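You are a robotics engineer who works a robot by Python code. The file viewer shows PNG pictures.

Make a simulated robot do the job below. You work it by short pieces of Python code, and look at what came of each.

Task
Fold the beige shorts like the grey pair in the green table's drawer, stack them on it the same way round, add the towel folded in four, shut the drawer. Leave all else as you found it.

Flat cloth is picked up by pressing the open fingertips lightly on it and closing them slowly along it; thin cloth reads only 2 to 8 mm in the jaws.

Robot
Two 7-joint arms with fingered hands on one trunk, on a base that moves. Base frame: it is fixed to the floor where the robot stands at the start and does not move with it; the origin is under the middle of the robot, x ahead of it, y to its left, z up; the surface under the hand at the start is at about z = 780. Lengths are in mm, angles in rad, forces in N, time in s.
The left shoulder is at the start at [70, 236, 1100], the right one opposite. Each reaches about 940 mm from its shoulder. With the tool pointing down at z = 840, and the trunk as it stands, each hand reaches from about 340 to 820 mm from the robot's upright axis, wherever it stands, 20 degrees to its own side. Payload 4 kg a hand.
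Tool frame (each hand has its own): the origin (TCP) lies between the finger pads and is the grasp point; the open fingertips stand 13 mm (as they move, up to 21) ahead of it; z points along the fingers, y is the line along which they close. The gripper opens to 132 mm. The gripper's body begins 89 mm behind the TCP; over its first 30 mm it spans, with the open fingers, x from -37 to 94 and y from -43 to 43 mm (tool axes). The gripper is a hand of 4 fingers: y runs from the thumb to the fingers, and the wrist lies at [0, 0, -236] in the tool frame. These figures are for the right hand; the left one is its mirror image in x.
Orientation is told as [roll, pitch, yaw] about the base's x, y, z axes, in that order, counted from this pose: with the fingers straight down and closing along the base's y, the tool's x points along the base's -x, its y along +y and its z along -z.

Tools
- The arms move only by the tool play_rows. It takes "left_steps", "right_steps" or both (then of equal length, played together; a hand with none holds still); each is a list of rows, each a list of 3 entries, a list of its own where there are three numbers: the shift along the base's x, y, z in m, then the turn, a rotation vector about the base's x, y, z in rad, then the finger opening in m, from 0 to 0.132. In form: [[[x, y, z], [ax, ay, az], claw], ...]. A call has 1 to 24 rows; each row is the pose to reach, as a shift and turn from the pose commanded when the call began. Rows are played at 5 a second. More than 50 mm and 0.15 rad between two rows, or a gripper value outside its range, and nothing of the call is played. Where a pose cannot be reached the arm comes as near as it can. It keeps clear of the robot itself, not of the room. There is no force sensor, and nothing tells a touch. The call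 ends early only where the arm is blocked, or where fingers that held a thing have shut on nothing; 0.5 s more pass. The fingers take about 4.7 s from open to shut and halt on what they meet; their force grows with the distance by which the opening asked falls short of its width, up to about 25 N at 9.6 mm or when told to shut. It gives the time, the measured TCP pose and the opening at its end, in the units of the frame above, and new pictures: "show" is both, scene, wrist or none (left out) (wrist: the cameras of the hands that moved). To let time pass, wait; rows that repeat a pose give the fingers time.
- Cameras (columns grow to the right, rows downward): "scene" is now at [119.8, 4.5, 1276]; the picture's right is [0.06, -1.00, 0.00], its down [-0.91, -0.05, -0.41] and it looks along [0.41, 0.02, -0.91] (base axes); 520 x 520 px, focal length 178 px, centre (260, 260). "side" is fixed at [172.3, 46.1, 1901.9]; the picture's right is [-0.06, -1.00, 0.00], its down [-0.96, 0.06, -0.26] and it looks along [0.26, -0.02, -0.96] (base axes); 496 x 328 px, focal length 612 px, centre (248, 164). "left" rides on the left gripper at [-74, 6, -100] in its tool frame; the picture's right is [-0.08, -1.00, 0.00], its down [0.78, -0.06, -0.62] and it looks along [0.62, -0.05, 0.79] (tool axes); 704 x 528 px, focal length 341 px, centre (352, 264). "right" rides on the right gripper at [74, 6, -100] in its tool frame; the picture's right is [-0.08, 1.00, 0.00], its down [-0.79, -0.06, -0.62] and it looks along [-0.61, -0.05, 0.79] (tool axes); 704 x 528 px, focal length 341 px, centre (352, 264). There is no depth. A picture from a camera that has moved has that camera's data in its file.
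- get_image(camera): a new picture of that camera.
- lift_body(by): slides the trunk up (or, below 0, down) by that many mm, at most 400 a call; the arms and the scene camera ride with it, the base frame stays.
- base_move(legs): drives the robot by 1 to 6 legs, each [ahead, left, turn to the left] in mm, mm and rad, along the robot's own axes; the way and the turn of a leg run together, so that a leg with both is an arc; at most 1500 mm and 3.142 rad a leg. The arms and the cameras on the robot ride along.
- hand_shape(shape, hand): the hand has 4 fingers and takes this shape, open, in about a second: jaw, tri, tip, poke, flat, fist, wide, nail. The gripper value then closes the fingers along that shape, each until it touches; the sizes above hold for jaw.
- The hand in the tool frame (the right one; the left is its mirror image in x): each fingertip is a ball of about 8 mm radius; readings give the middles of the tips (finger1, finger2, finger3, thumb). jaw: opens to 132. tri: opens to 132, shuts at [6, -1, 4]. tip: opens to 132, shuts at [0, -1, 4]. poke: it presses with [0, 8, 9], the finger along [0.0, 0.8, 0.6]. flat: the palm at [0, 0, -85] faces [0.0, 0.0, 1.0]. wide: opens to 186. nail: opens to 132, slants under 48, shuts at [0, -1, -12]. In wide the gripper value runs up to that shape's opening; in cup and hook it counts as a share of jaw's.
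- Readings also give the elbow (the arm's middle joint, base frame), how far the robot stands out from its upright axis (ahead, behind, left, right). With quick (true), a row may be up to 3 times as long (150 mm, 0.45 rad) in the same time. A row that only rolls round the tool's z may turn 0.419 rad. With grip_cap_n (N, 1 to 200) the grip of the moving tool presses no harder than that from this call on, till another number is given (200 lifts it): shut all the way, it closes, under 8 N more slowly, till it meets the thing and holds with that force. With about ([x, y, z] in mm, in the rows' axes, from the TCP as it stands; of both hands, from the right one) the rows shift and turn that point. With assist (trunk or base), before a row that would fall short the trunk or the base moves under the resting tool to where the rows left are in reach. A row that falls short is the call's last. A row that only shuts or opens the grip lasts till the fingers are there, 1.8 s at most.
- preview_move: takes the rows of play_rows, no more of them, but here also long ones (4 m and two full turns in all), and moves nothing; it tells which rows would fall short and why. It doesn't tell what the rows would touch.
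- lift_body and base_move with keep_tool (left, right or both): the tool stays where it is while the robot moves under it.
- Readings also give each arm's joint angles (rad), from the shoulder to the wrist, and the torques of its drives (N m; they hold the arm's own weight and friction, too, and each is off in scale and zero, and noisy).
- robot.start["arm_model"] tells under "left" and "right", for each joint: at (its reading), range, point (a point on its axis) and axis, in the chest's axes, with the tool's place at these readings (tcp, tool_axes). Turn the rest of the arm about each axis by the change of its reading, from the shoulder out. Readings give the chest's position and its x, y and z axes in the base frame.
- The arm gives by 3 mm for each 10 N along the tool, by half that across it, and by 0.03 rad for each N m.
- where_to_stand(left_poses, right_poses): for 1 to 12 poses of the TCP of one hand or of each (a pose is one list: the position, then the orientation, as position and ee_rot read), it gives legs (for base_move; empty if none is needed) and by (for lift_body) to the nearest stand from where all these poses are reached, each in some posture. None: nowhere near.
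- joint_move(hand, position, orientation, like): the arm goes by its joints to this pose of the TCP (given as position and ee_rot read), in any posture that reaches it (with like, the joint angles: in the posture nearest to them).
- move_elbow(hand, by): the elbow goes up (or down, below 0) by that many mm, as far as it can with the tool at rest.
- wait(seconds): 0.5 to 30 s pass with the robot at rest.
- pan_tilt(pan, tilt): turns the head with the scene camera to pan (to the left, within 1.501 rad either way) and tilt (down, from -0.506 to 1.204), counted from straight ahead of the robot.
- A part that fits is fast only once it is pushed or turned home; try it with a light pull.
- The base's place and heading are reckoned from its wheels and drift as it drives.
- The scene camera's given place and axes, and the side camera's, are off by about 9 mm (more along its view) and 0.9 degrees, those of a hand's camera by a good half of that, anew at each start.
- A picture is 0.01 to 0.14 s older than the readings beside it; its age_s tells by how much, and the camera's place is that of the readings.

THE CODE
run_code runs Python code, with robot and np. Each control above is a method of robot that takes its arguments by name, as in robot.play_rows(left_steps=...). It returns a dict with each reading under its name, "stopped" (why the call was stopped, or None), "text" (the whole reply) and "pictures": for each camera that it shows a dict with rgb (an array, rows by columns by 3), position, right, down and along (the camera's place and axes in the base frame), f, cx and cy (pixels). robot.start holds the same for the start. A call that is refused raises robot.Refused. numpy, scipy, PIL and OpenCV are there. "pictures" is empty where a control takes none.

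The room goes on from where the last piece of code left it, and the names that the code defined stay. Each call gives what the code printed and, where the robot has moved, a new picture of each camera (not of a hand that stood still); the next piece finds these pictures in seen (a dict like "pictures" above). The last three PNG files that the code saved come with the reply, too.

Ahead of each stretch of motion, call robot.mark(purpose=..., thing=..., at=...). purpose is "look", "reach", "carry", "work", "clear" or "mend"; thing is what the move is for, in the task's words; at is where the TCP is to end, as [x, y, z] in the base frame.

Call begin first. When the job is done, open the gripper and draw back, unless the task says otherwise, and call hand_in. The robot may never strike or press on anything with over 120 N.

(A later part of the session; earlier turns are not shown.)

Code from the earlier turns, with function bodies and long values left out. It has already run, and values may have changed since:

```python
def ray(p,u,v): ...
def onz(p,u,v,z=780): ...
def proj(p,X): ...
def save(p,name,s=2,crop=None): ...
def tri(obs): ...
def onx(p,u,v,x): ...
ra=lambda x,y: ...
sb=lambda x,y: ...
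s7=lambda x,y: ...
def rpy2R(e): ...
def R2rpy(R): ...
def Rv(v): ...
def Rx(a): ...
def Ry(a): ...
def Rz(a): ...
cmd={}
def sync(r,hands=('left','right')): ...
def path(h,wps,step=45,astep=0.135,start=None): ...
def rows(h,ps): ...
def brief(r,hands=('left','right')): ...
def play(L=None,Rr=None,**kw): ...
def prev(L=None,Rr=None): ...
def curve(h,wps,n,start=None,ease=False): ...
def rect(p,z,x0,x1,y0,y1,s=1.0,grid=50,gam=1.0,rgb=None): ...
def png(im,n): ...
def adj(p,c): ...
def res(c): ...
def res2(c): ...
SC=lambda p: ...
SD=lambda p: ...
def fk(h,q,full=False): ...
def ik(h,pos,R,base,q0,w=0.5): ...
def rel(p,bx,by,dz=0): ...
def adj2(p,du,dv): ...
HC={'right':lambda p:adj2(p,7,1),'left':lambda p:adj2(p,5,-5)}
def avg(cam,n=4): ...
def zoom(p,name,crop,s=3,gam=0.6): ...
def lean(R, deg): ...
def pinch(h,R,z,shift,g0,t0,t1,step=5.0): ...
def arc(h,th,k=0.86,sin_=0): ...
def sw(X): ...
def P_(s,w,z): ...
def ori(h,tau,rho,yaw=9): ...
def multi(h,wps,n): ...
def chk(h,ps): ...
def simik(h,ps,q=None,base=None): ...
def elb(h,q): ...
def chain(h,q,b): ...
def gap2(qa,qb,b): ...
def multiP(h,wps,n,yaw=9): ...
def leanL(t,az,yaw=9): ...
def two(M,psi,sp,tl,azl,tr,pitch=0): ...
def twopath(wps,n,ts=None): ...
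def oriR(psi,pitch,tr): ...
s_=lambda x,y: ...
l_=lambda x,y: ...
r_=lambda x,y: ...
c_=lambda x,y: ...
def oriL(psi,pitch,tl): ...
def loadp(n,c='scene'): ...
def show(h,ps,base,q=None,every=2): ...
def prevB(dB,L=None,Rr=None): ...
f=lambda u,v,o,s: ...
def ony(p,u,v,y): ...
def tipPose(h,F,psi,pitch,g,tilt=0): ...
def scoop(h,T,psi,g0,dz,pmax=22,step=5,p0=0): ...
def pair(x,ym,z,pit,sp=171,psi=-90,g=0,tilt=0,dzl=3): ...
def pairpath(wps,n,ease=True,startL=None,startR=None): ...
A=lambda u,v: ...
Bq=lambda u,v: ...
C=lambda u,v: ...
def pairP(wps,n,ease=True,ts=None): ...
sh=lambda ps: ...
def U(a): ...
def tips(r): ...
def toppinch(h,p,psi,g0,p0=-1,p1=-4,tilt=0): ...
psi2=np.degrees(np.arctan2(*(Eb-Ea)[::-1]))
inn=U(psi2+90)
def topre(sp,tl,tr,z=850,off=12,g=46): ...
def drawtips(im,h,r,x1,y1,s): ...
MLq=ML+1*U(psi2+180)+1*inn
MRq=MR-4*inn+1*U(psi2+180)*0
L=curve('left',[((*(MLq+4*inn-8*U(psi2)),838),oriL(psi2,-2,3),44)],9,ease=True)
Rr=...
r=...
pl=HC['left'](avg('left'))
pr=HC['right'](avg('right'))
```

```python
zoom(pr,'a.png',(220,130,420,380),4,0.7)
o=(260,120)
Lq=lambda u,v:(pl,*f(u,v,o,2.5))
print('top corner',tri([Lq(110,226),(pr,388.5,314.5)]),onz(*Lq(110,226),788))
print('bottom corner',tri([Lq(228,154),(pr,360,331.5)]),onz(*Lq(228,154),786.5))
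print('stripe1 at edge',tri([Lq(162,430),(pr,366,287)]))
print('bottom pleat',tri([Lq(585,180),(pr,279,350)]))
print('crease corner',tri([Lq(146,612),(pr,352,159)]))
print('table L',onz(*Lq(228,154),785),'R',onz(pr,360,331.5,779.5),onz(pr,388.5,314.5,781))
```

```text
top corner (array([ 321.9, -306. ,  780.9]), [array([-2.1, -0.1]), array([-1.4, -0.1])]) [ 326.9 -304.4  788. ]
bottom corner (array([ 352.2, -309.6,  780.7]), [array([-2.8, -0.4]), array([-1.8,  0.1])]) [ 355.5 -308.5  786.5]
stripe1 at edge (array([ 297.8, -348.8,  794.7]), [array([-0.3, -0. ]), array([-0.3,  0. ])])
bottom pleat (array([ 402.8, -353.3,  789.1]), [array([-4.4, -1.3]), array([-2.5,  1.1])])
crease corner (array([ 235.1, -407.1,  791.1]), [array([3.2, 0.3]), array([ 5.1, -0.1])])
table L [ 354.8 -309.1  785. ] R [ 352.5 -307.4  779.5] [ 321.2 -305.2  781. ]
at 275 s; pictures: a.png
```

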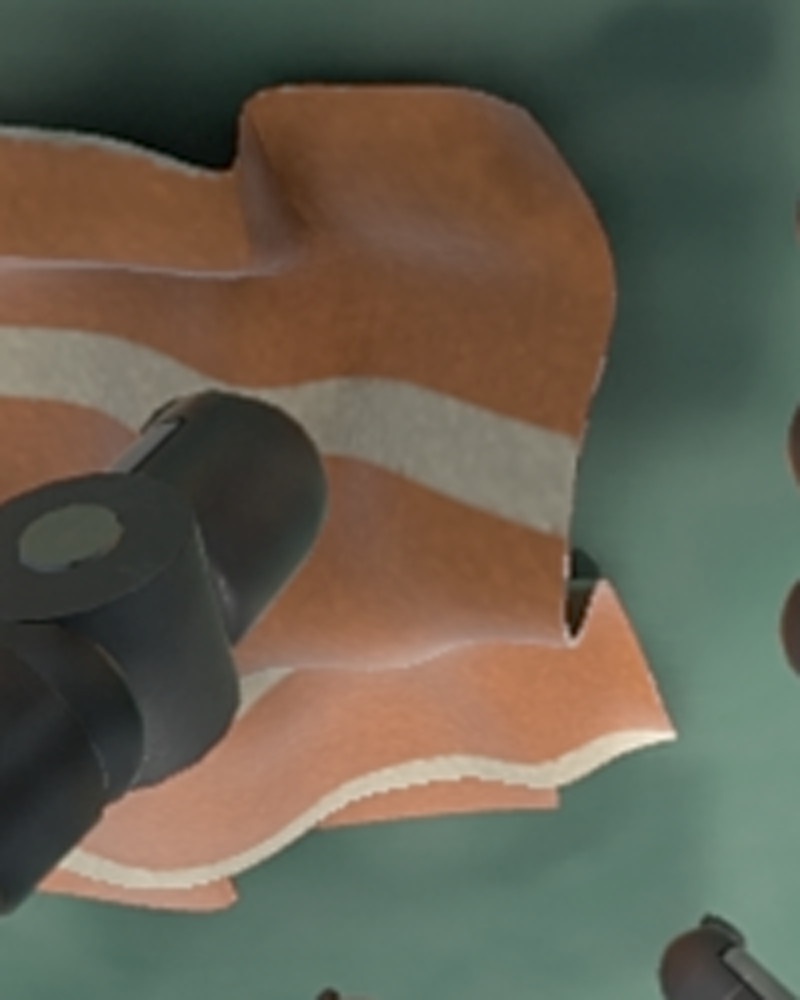

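```python
robot.mark(purpose='mend',thing='towel',at=[343,-343,795])
Th=np.array([325.5,-305])+46*inn+32*U(psi2); dd=np.array([31,-6.])
A0=Th-32*inn; A1=A0+dd
L=curve('left',[((*(A0+[8,5]),825),oriL(psi2,-1,0),44),((*A0,796),oriL(psi2,-1,0),44)],6,ease=True)
L+=curve('left',[((*A1,795),oriL(psi2,-0.5,0),44)],6,start=L[-1],ease=True)
Rr=curve('right',[((205,-436,858),oriR(psi2,0,6),44)],4,ease=True)
r=prev(L,Rr)
if 'every row' in r['text']: r=play(L,Rr); tips(r)
pl=HC['left'](avg('left')); pr=HC['right'](avg('right'))
zoom(pl,'a.png',(200,90,620,420),2.5,0.7); zoom(pr,'b.png',(180,150,480,400),3,0.7)
```

```text
every row is in reach
left fingertips at the last pose, as now bent (base frame): [[338.0, -306.0, 790.0], [322.0, -322.0, 790.0], [305.0, -338.0, 790.0], [365.0, -367.0, 792.0]]
right fingertips at the last pose, as now bent (base frame): [[168.0, -430.0, 851.0], [184.0, -414.0, 854.0], [201.0, -399.0, 856.0], [227.0, -458.0, 855.0]]
t 277.7 stopped None base [-209.0, -400.6, 0.006] chest z 1142.1
  left [341.7, -343.2, 798.2] [0.005, -0.002, 0.766] gap 43.5 q [1.799, 0.229, -2.011, 1.55, -1.194, 0.227, -1.063] elbow [202.9, -112.0, 1208.1] tq [19.77, -0.4, 6.02, -1.6, 0.66, -0.66, -0.09]
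  right [204.6, -436.1, 858.5] [0.004, -0.108, 0.768] gap 43.2 q [1.95, 0.365, -1.881, 2.182, -1.171, 0.099, 1.038] elbow [182.1, -729.9, 1258.0] tq [18.4, 0.95, 6.73, -0.46, 0.08, -0.14, -0.06]
left [[337.5, -305.5, 793.3], [320.7, -322.3, 792.5], [304.6, -337.5, 793.6], [363.5, -365.6, 795.0]] [[-23.1, 30.0, 5.1], [0.7, 29.6, 5.8], [22.8, 29.8, 4.7], [-0.2, -31.3, 3.0]]
right [[167.6, -429.2, 850.9], [183.7, -414.3, 853.7], [200.3, -398.6, 855.3], [226.5, -458.3, 854.9]] [[22.5, 30.6, 5.3], [0.4, 30.2, 4.9], [-22.5, 29.9, 5.8], [0.0, -31.2, 3.5]]
at 278 s; pictures: scene, right, left, side, a.png, b.png
```

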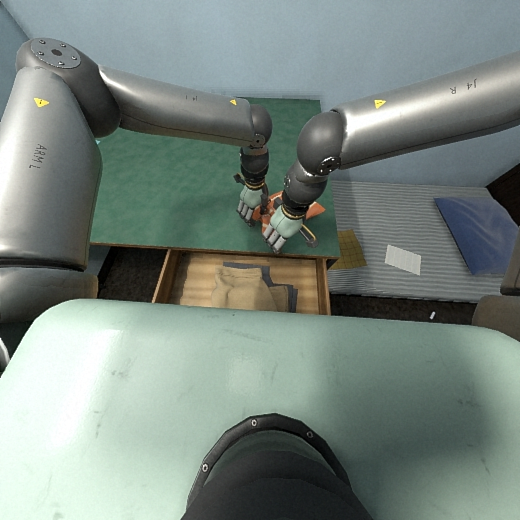

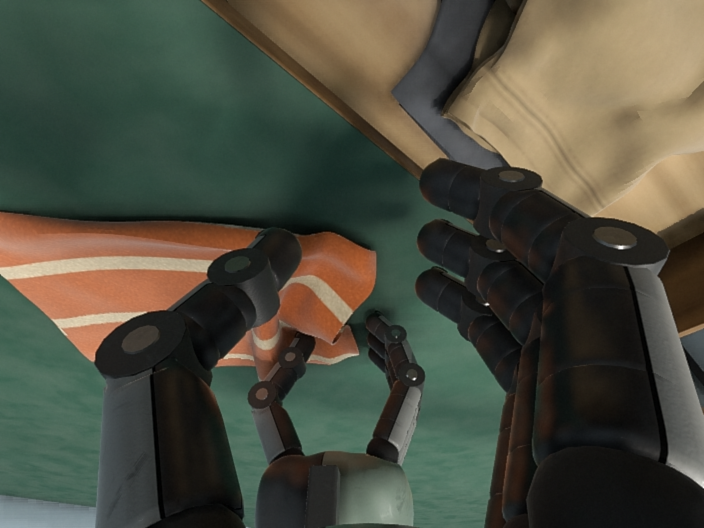

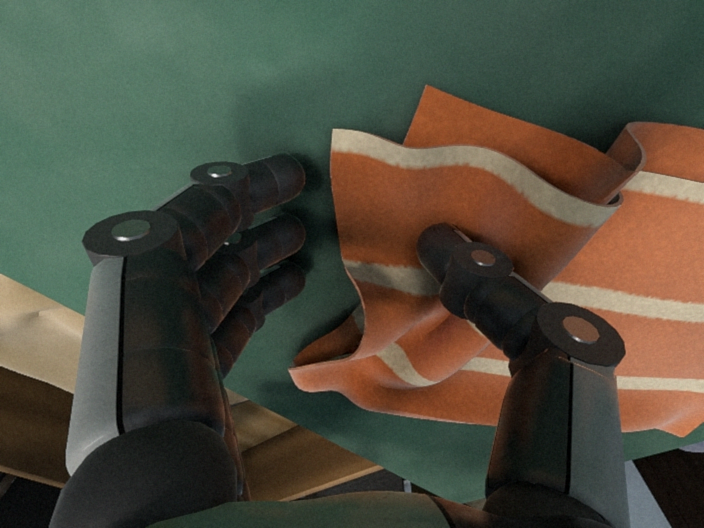

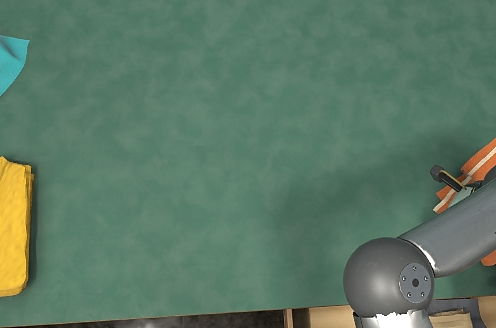

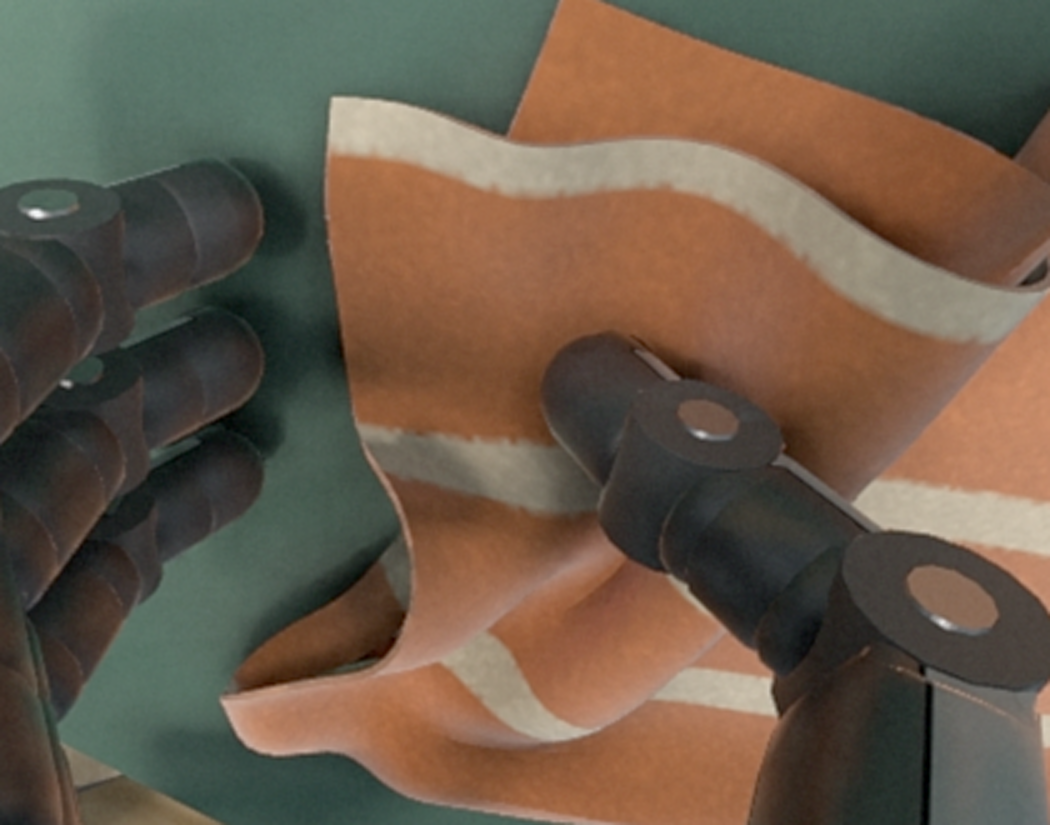

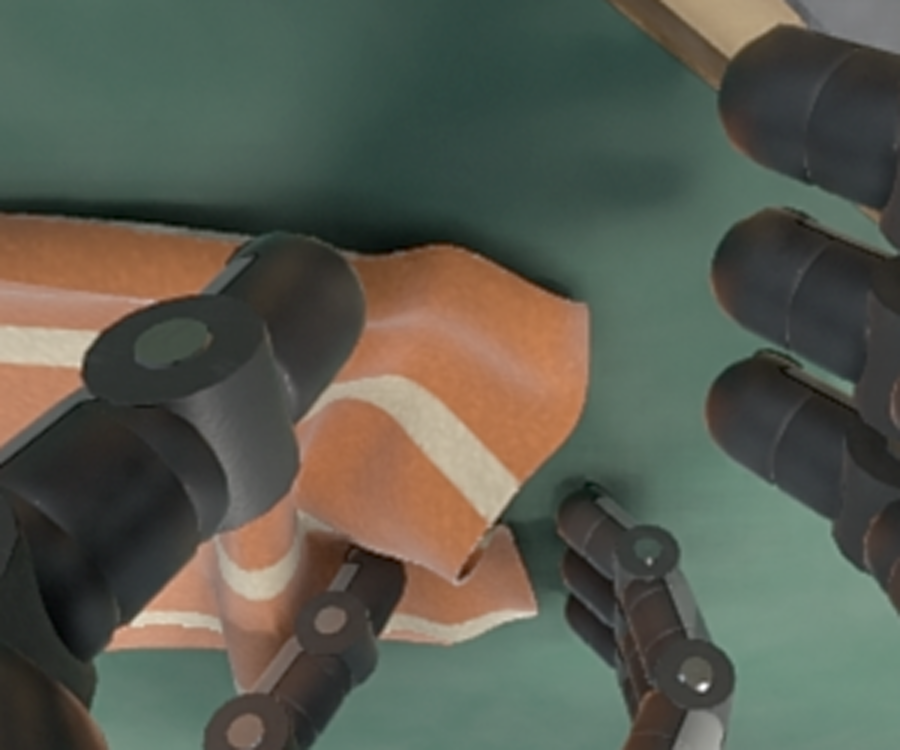

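```python
A2=A0+np.array([-4,10.])
robot.mark(purpose='mend',thing='towel',at=[*A2.round(),795])
L=curve('left',[((*A2,794.5),oriL(psi2,-1,0),44)],7,ease=True)
r=play(L,None); tips(r)
pl=HC['left'](avg('left')); pr=HC['right'](avg('right'))
zoom(pl,'a.png',(200,70,704,440),2.2,0.7); zoom(pr,'b.png',(100,150,480,400),2.7,0.7)
```

```text
t 279.6 stopped None base [-209.1, -400.7, 0.006] chest z 1143.1
  left [307.4, -327.8, 796.9] [0.009, 0.0, 0.77] gap 39.9 q [1.817, 0.304, -2.014, 1.717, -1.182, 0.182, -0.979] elbow [196.9, -86.1, 1212.9] tq [19.02, -1.4, 5.89, -1.04, 0.24, -0.09, -0.21]
left [[305.0, -292.6, 792.1], [288.6, -308.3, 791.9], [272.6, -324.0, 791.8], [326.2, -347.7, 794.3]] [[-22.8, 26.9, 5.0], [-0.1, 27.0, 5.2], [22.4, 26.9, 5.3], [0.3, -27.4, 2.4]]
right [[167.6, -429.4, 851.2], [183.7, -414.5, 854.0], [200.3, -398.8, 855.6], [226.5, -458.5, 855.2]] [[22.5, 30.6, 5.3], [0.4, 30.2, 4.9], [-22.5, 29.9, 5.8], [0.0, -31.2, 3.5]]
at 280 s; pictures: scene, left, side, a.png, b.png
```

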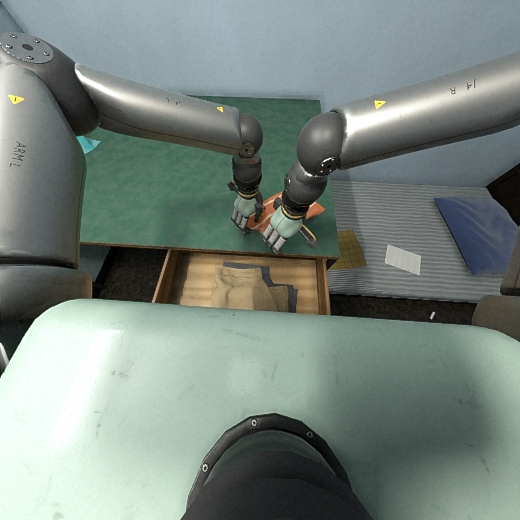

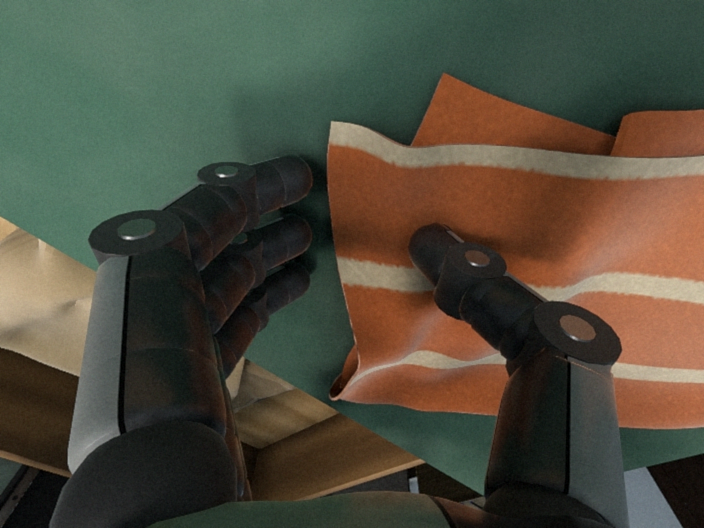

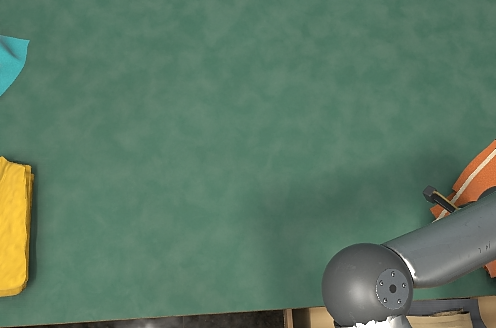

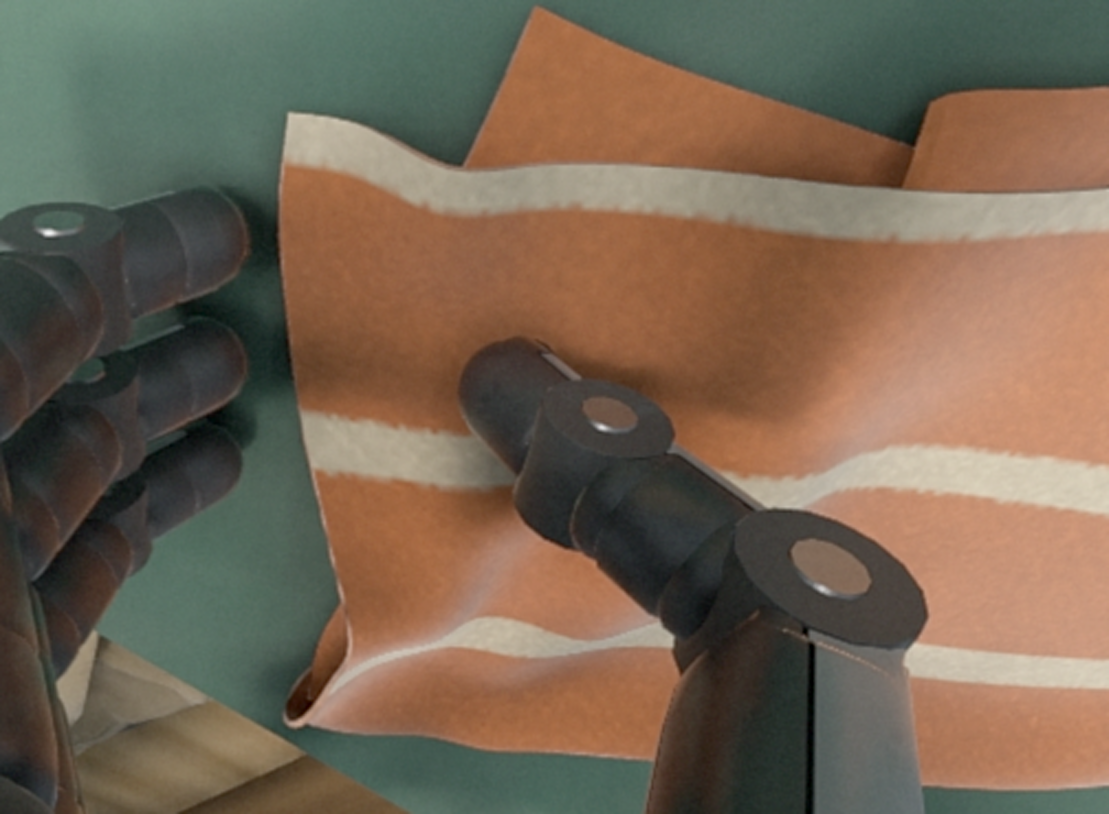

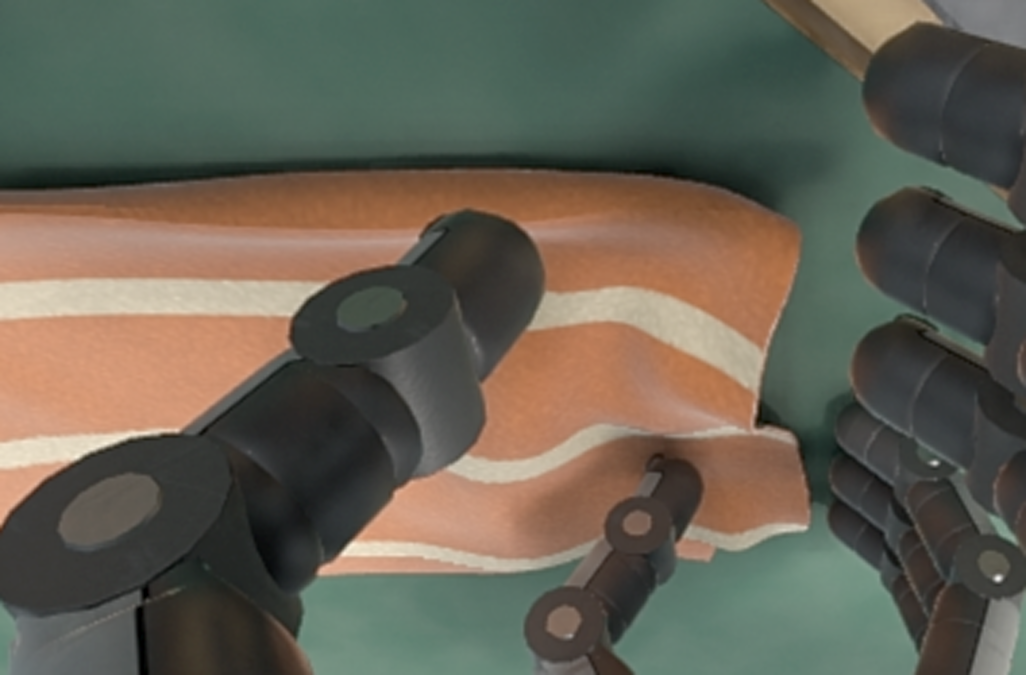

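```python
for nm,(u_,v_) in dict(Bc=(444,73),Bshort=(411,146),Bfree=(614,136),Tc=(331,121),Tmid=(411,146),Tfree=(612,156),Tfree2=(700,156),Tshort=(336,260),Bfree2=(700,110)).items():
    p=onz(pl,u_,v_,786)[:2]; print(nm,p.round(1),'inn',round(p@inn,1),'lat',round(p@U(psi2+180),1))
sc=SC(avg('scene'))
png(np.hstack([drawtips(rect(pl,786,200,560,-600,-240,2,25,0.8),'left',r,560,-240,2),rect(pr,781,200,560,-600,-240,2,25,0.8)]),'a.png')
```

```text
Bc [ 361.5 -302.5] inn 468.7 lat 49.9
Bshort [ 341.9 -313.4] inn 463.0 lat 28.2
Bfree [ 392.2 -353.3] inn 526.6 lat 36.7
Tc [ 327.8 -290.6] inn 436.7 lat 33.9
Tmid [ 341.9 -313.4] inn 463.0 lat 28.2
Tfree [ 389.7 -359.8] inn 529.5 lat 30.4
Tfree2 [ 411.3 -378.7] inn 558.1 lat 32.7
Tshort [ 290.8 -331.6] inn 440.6 lat -21.2
Bfree2 [ 414.2 -362.2] inn 548.2 lat 46.3
at 280 s; pictures: a.png
```

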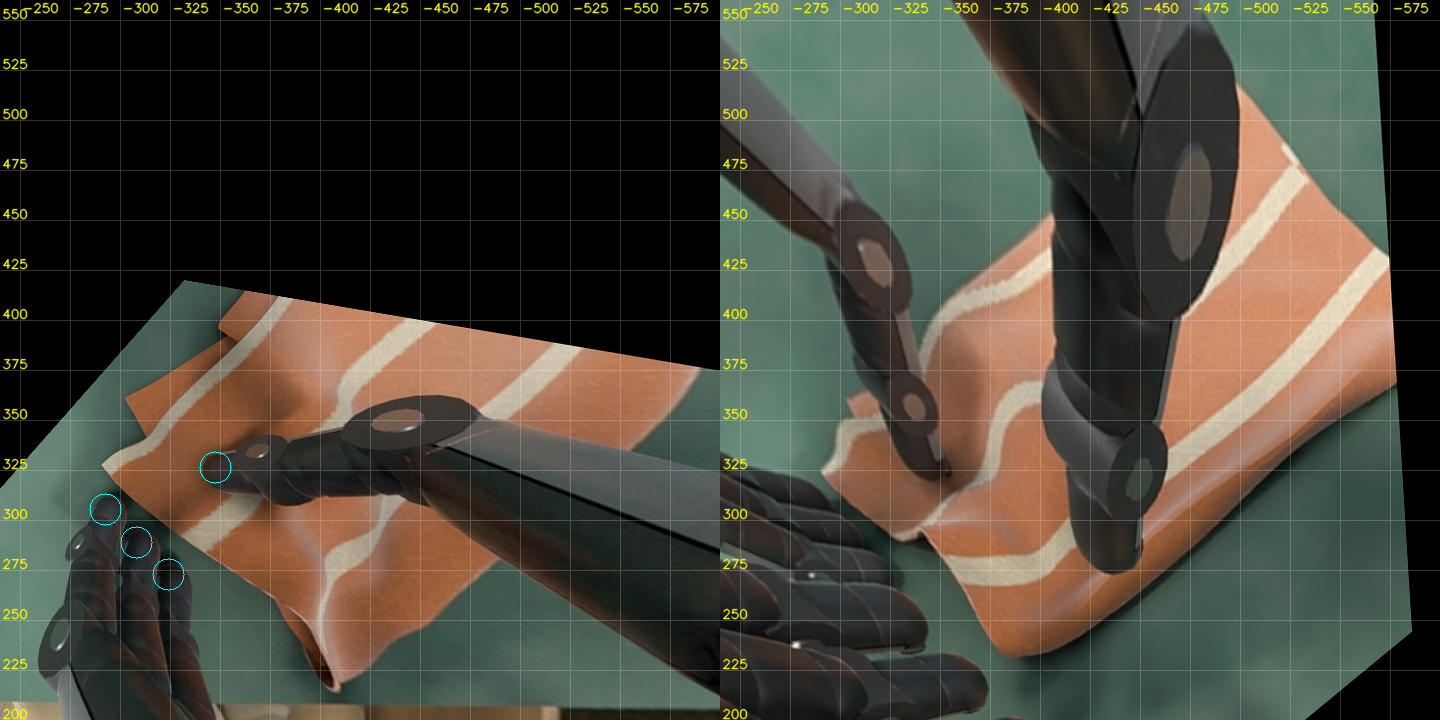

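```python
lat=U(psi2+180)
P2=lambda i,l: i*inn+l*lat
robot.mark(purpose='reach',thing='towel',at=[*P2(592,-95).round(),790])
psi3=-139
ML=P2(592,15); MR=ML+118*U(psi3); print(ML,MR)
L=curve('left',[((310,-328,822),oriL(psi2,-1,0),44),((365,-360,855),oriL(psi2-1,-1,1.5),48),((*ML,846),oriL(psi3,-1,1.5),52)],10,ease=True)
Rr=curve('right',[((215,-440,862),oriR(psi2,0,5),45),((275,-455,860),oriR(psi2-1,-1,3),48),((*MR,842),oriR(psi3,-1,1.5),52)],10,ease=True)
chk('left',L);chk('right',Rr); print([round(np.linalg.norm(a[0]-b[0])) for a,b in zip(L,Rr)])
r=prev(L+path('left',[((*ML,792),None,None)],start=L[-1]),Rr+path('right',[((*MR,786),None,None)],start=Rr[-1]))
if 'every row' in r['text']: r=play(L,Rr)
pl=HC['left'](avg('left')); pr=HC['right'](avg('right'))
png(np.hstack([drawtips(rect(pl,786,200,570,-630,-260,2,25,0.8),'left',r,570,-260,2),drawtips(rect(pr,781,200,570,-630,-260,2,25,0.8),'right',r,570,-260,2)]),'a.png')
```

```text
[ 422.1 -415.4] [ 333.  -492.8]
left 10 max step 26.9 0.01
right 10 max step 18.2 0.014
[157, 149, 141, 135, 130, 127, 124, 121, 119, 118]
every row is in reach
left fingertips at the last pose, as now bent (base frame): [[420.0, -379.0, 787.0], [403.0, -395.0, 788.0], [386.0, -410.0, 788.0], [439.0, -436.0, 790.0]]
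right fingertips at the last pose, as now bent (base frame): [[296.0, -485.0, 781.0], [313.0, -470.0, 782.0], [330.0, -455.0, 783.0], [353.0, -516.0, 782.0]]
t 282.6 stopped None base [-209.0, -400.7, 0.006] chest z 1141.8
  left [421.8, -415.8, 845.8] [0.018, 0.026, 0.718] gap 50.1 q [1.908, -0.15, -2.281, 1.021, -1.063, 0.696, -1.204] elbow [192.1, -239.0, 1234.9] tq [24.19, 2.0, 4.55, -4.38, 0.15, -0.14, -0.11]
  right [332.5, -493.2, 842.6] [0.018, -0.032, 0.714] gap 51.3 q [1.918, 0.384, -2.019, 1.724, -1.176, 0.265, 0.616] elbow [183.9, -738.3, 1242.9] tq [22.17, 0.19, 7.12, -1.01, 0.04, -0.18, -0.03]
at 283 s; pictures: scene, right, left, side, a.png
```

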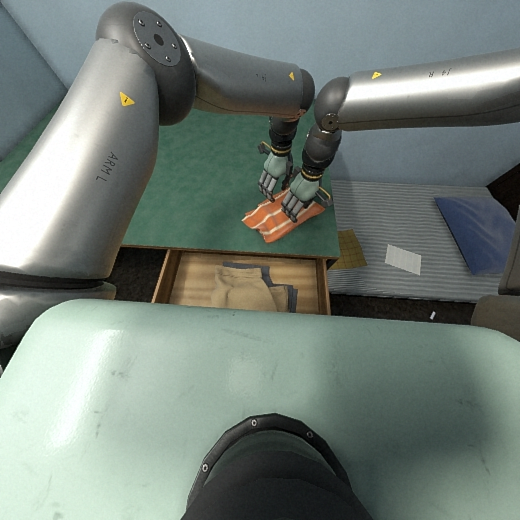

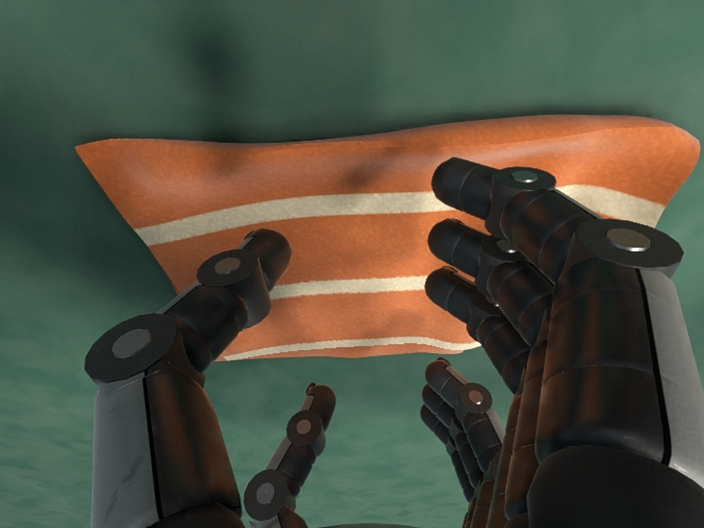

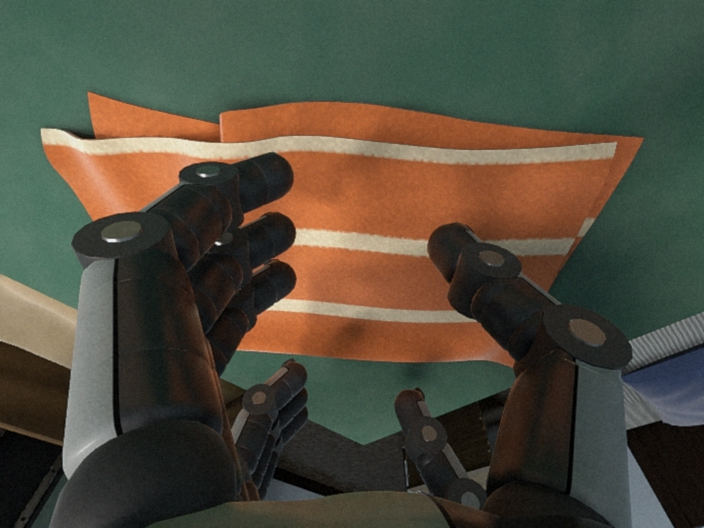

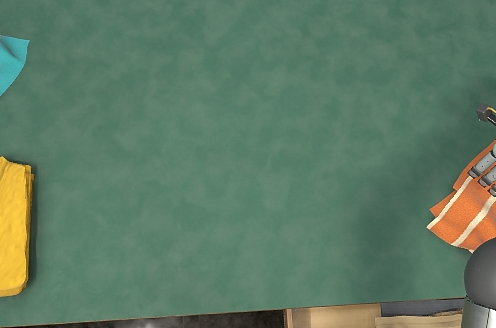

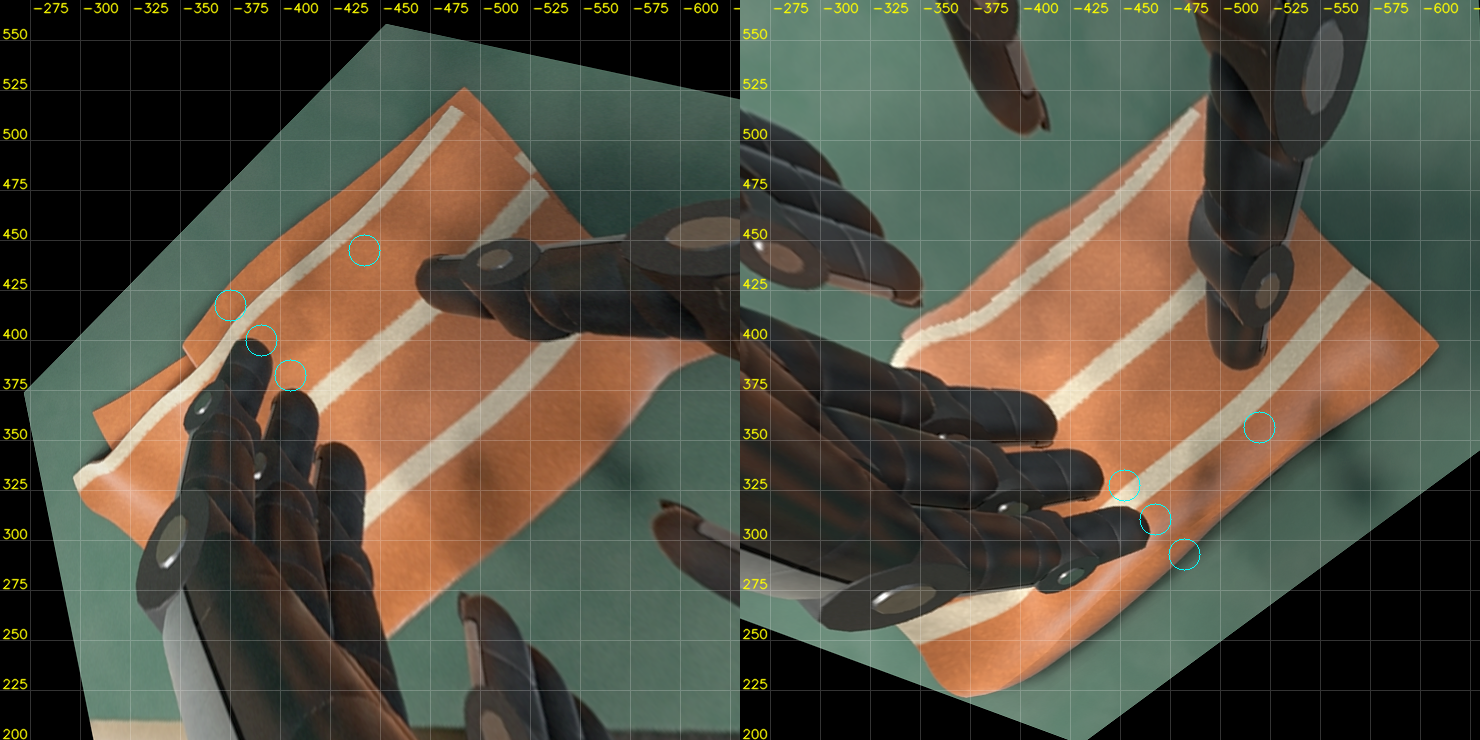

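```python
psi3=-138; ML=np.array([408.2,-407.8]); MR=ML+118*U(psi3)
L=curve('left',[((*(ML+[2,-1]),822),oriL(psi3,-2,1.2),48),((*ML,801),oriL(psi3,-2,1.2),48)],5,ease=True); L+=path('left',[((*ML,791),None,48,2)],start=L[-1])
Rr=curve('right',[((*(MR+[2,-1]),817),oriR(psi3,-2,1.2),48),((*MR,796),oriR(psi3,-2,1.2),48)],5,ease=True); Rr+=path('right',[((*MR,785.5),None,48,2)],start=Rr[-1])
for g,p in [(48,-2),(43,-2.1),(38,-2.2),(33,-2.4),(28,-2.6),(23,-2.8)]:
    L.append((np.array([*ML,791]),oriL(psi3,p,1.2),g)); Rr.append((np.array([*MR,785.5]),oriR(psi3,p,1.2),g))
r=prev(L,Rr)
if 'every row' in r['text']: r=play(L,Rr); tips(r)
pl=HC['left'](avg('left')); pr=HC['right'](avg('right'))
zoom(pl,'a.png',(150,60,620,440),2.2,0.7); zoom(pr,'b.png',(130,90,600,440),2.2,0.7)
```

```text
every row is in reach
left fingertips at the last pose, as now bent (base frame): [[402.0, -367.0, 787.0], [385.0, -383.0, 787.0], [368.0, -398.0, 788.0], [431.0, -434.0, 786.0]]
right fingertips at the last pose, as now bent (base frame): [[280.0, -477.0, 782.0], [297.0, -462.0, 783.0], [315.0, -446.0, 783.0], [344.0, -513.0, 781.0]]
t 285.7 stopped None base [-209.0, -400.6, 0.006] chest z 1142.5
  left [407.3, -406.3, 797.2] [0.049, 0.015, 0.737] gap 15.9 q [1.845, -0.159, -2.339, 1.054, -0.991, 0.651, -1.129] elbow [197.9, -240.1, 1214.1] tq [17.84, -0.91, 3.58, -3.05, 1.4, -0.49, -0.26]
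  right [319.2, -484.3, 790.2] [0.053, -0.026, 0.735] gap 18.0 q [1.824, 0.367, -2.063, 1.705, -1.093, 0.209, 0.599] elbow [194.0, -732.9, 1212.0] tq [18.49, 1.34, 3.32, -1.58, -0.63, -0.93, -0.09]
left [[414.6, -379.8, 794.7], [397.3, -396.5, 794.0], [381.6, -411.4, 794.2], [413.0, -413.2, 797.3]] [[-23.2, 14.6, 2.9], [0.8, 13.8, 3.9], [22.4, 13.3, 4.0], [0.4, -8.9, -0.5]]
right [[293.1, -490.2, 786.8], [309.2, -473.0, 788.1], [327.7, -458.9, 788.0], [326.5, -492.1, 790.0]] [[23.4, 13.0, 3.5], [-0.1, 15.0, 2.9], [-23.3, 13.0, 3.5], [-0.2, -10.7, -0.4]]
at 286 s; pictures: scene, right, left, side, a.png, b.png
```

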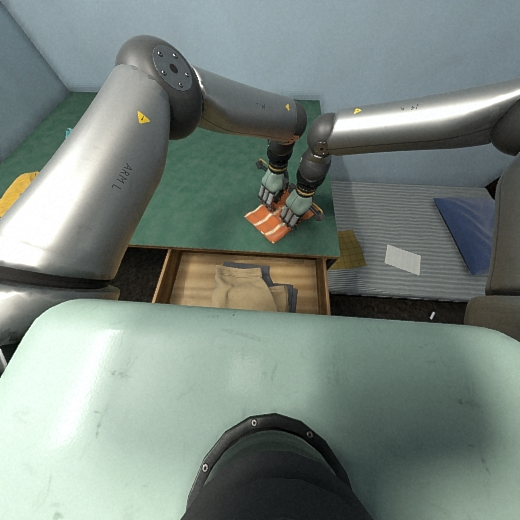

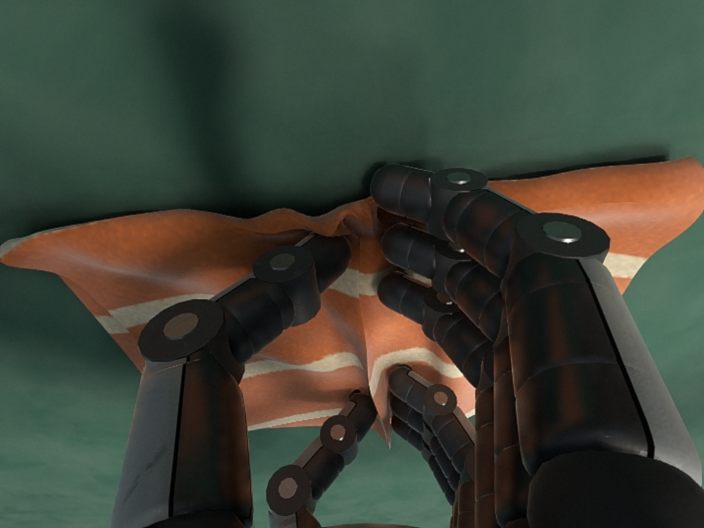

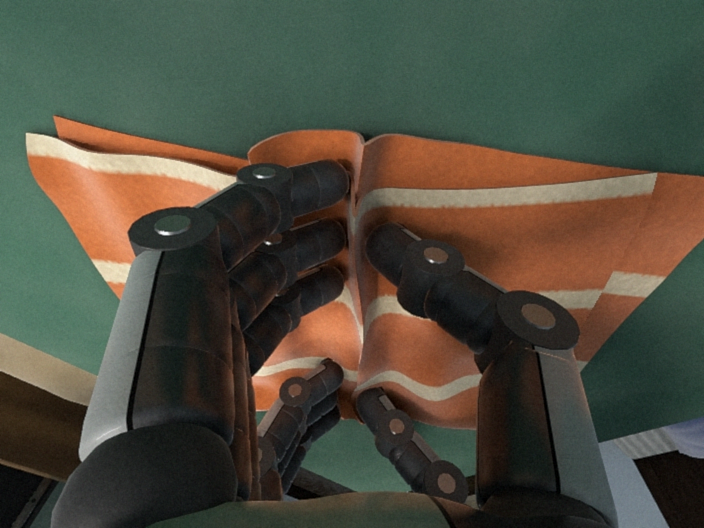

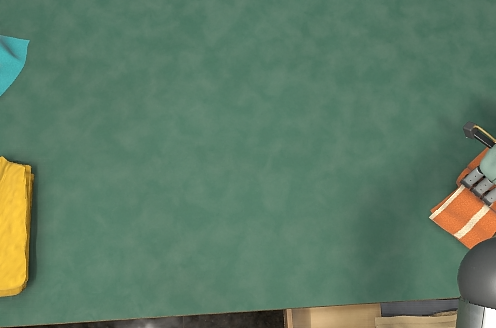

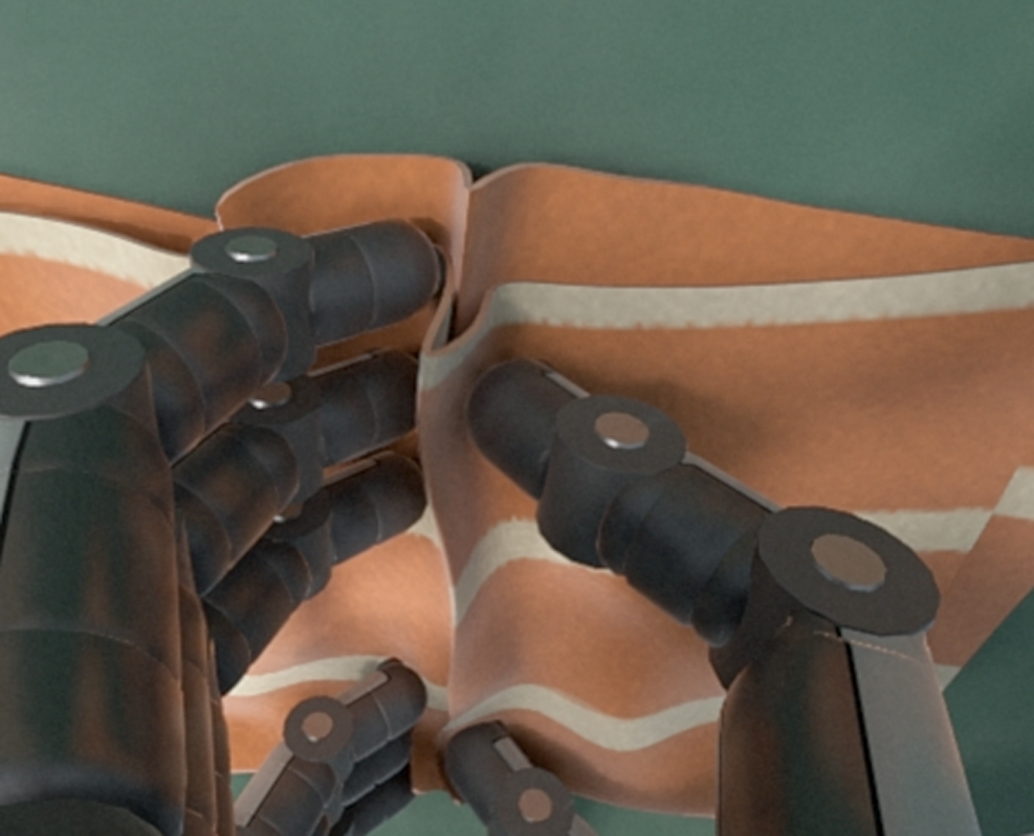

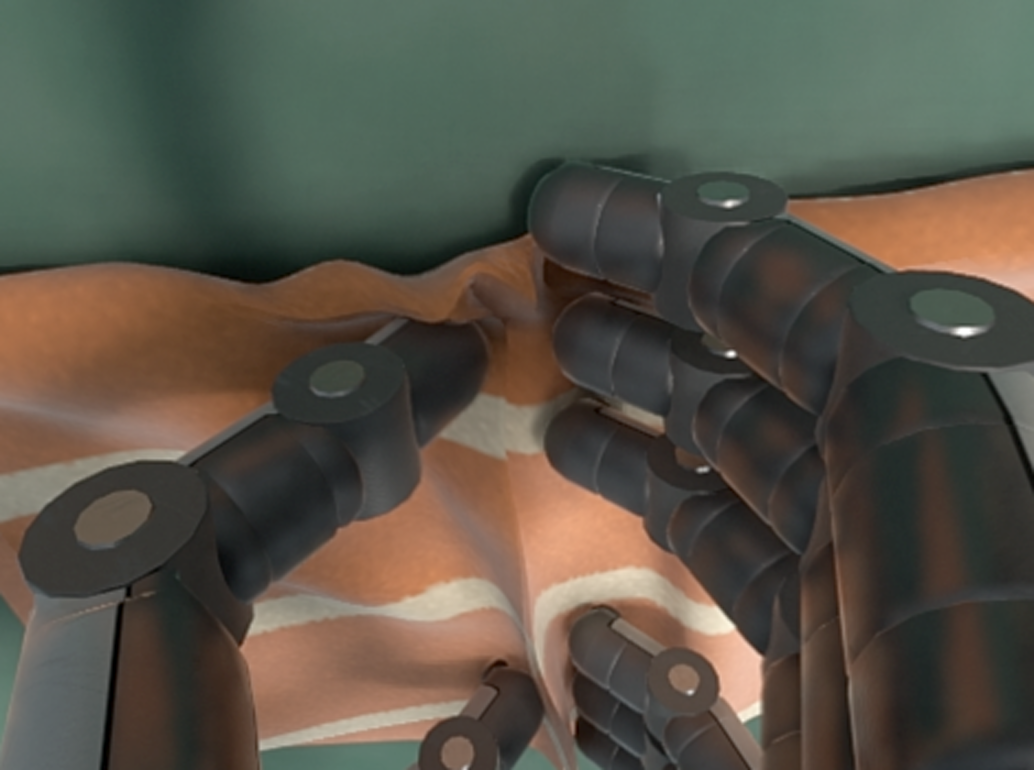

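```python
L=[];Rr=[]
for g,p,dz in [(18,-3,0.5),(13,-3.3,1),(1.5,-3.5,1.5),(1.5,-3.5,2),(1.5,-3.5,2.5),(1.5,-3.5,3)]:
    L.append((np.array([*ML,791+dz]),oriL(psi3,p,1.2),g)); Rr.append((np.array([*MR,785.5+dz*0.6]),oriR(psi3,p,1.2),g))
r=play(L,Rr); tips(r)
pl=HC['left'](avg('left')); pr=HC['right'](avg('right'))
zoom(pl,'a.png',(200,90,520,440),3,0.7); zoom(pr,'b.png',(200,130,520,470),3,0.7)
```

```text
t 288.0 stopped None base [-209.0, -400.7, 0.006] chest z 1142.3
  left [407.9, -407.9, 797.5] [0.063, 0.021, 0.729] gap 8.4 q [1.843, -0.176, -2.353, 1.03, -0.998, 0.679, -1.145] elbow [197.0, -246.1, 1212.0] tq [20.32, 1.02, 3.2, -3.39, 0.27, -0.17, -0.16]
  right [320.4, -485.1, 791.6] [0.057, -0.025, 0.736] gap 9.3 q [1.827, 0.37, -2.059, 1.705, -1.094, 0.216, 0.593] elbow [192.9, -733.9, 1213.0] tq [18.28, 0.32, 3.5, -0.55, -0.69, -0.57, -0.02]
left [[422.3, -389.9, 796.5], [398.8, -397.9, 794.3], [386.7, -418.4, 795.0], [411.4, -411.8, 797.0]] [[-22.8, 3.8, 0.8], [0.1, 13.3, 4.0], [22.7, 6.1, 3.4], [0.0, -5.3, 0.2]]
right [[298.9, -495.4, 788.5], [310.8, -475.1, 788.3], [332.8, -464.1, 789.8], [322.3, -487.9, 792.8]] [[22.9, 6.6, 2.9], [0.5, 13.6, 4.1], [-23.3, 7.1, 2.8], [0.4, -3.3, -1.4]]
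at 288 s; pictures: scene, right, left, side, a.png, b.png
```

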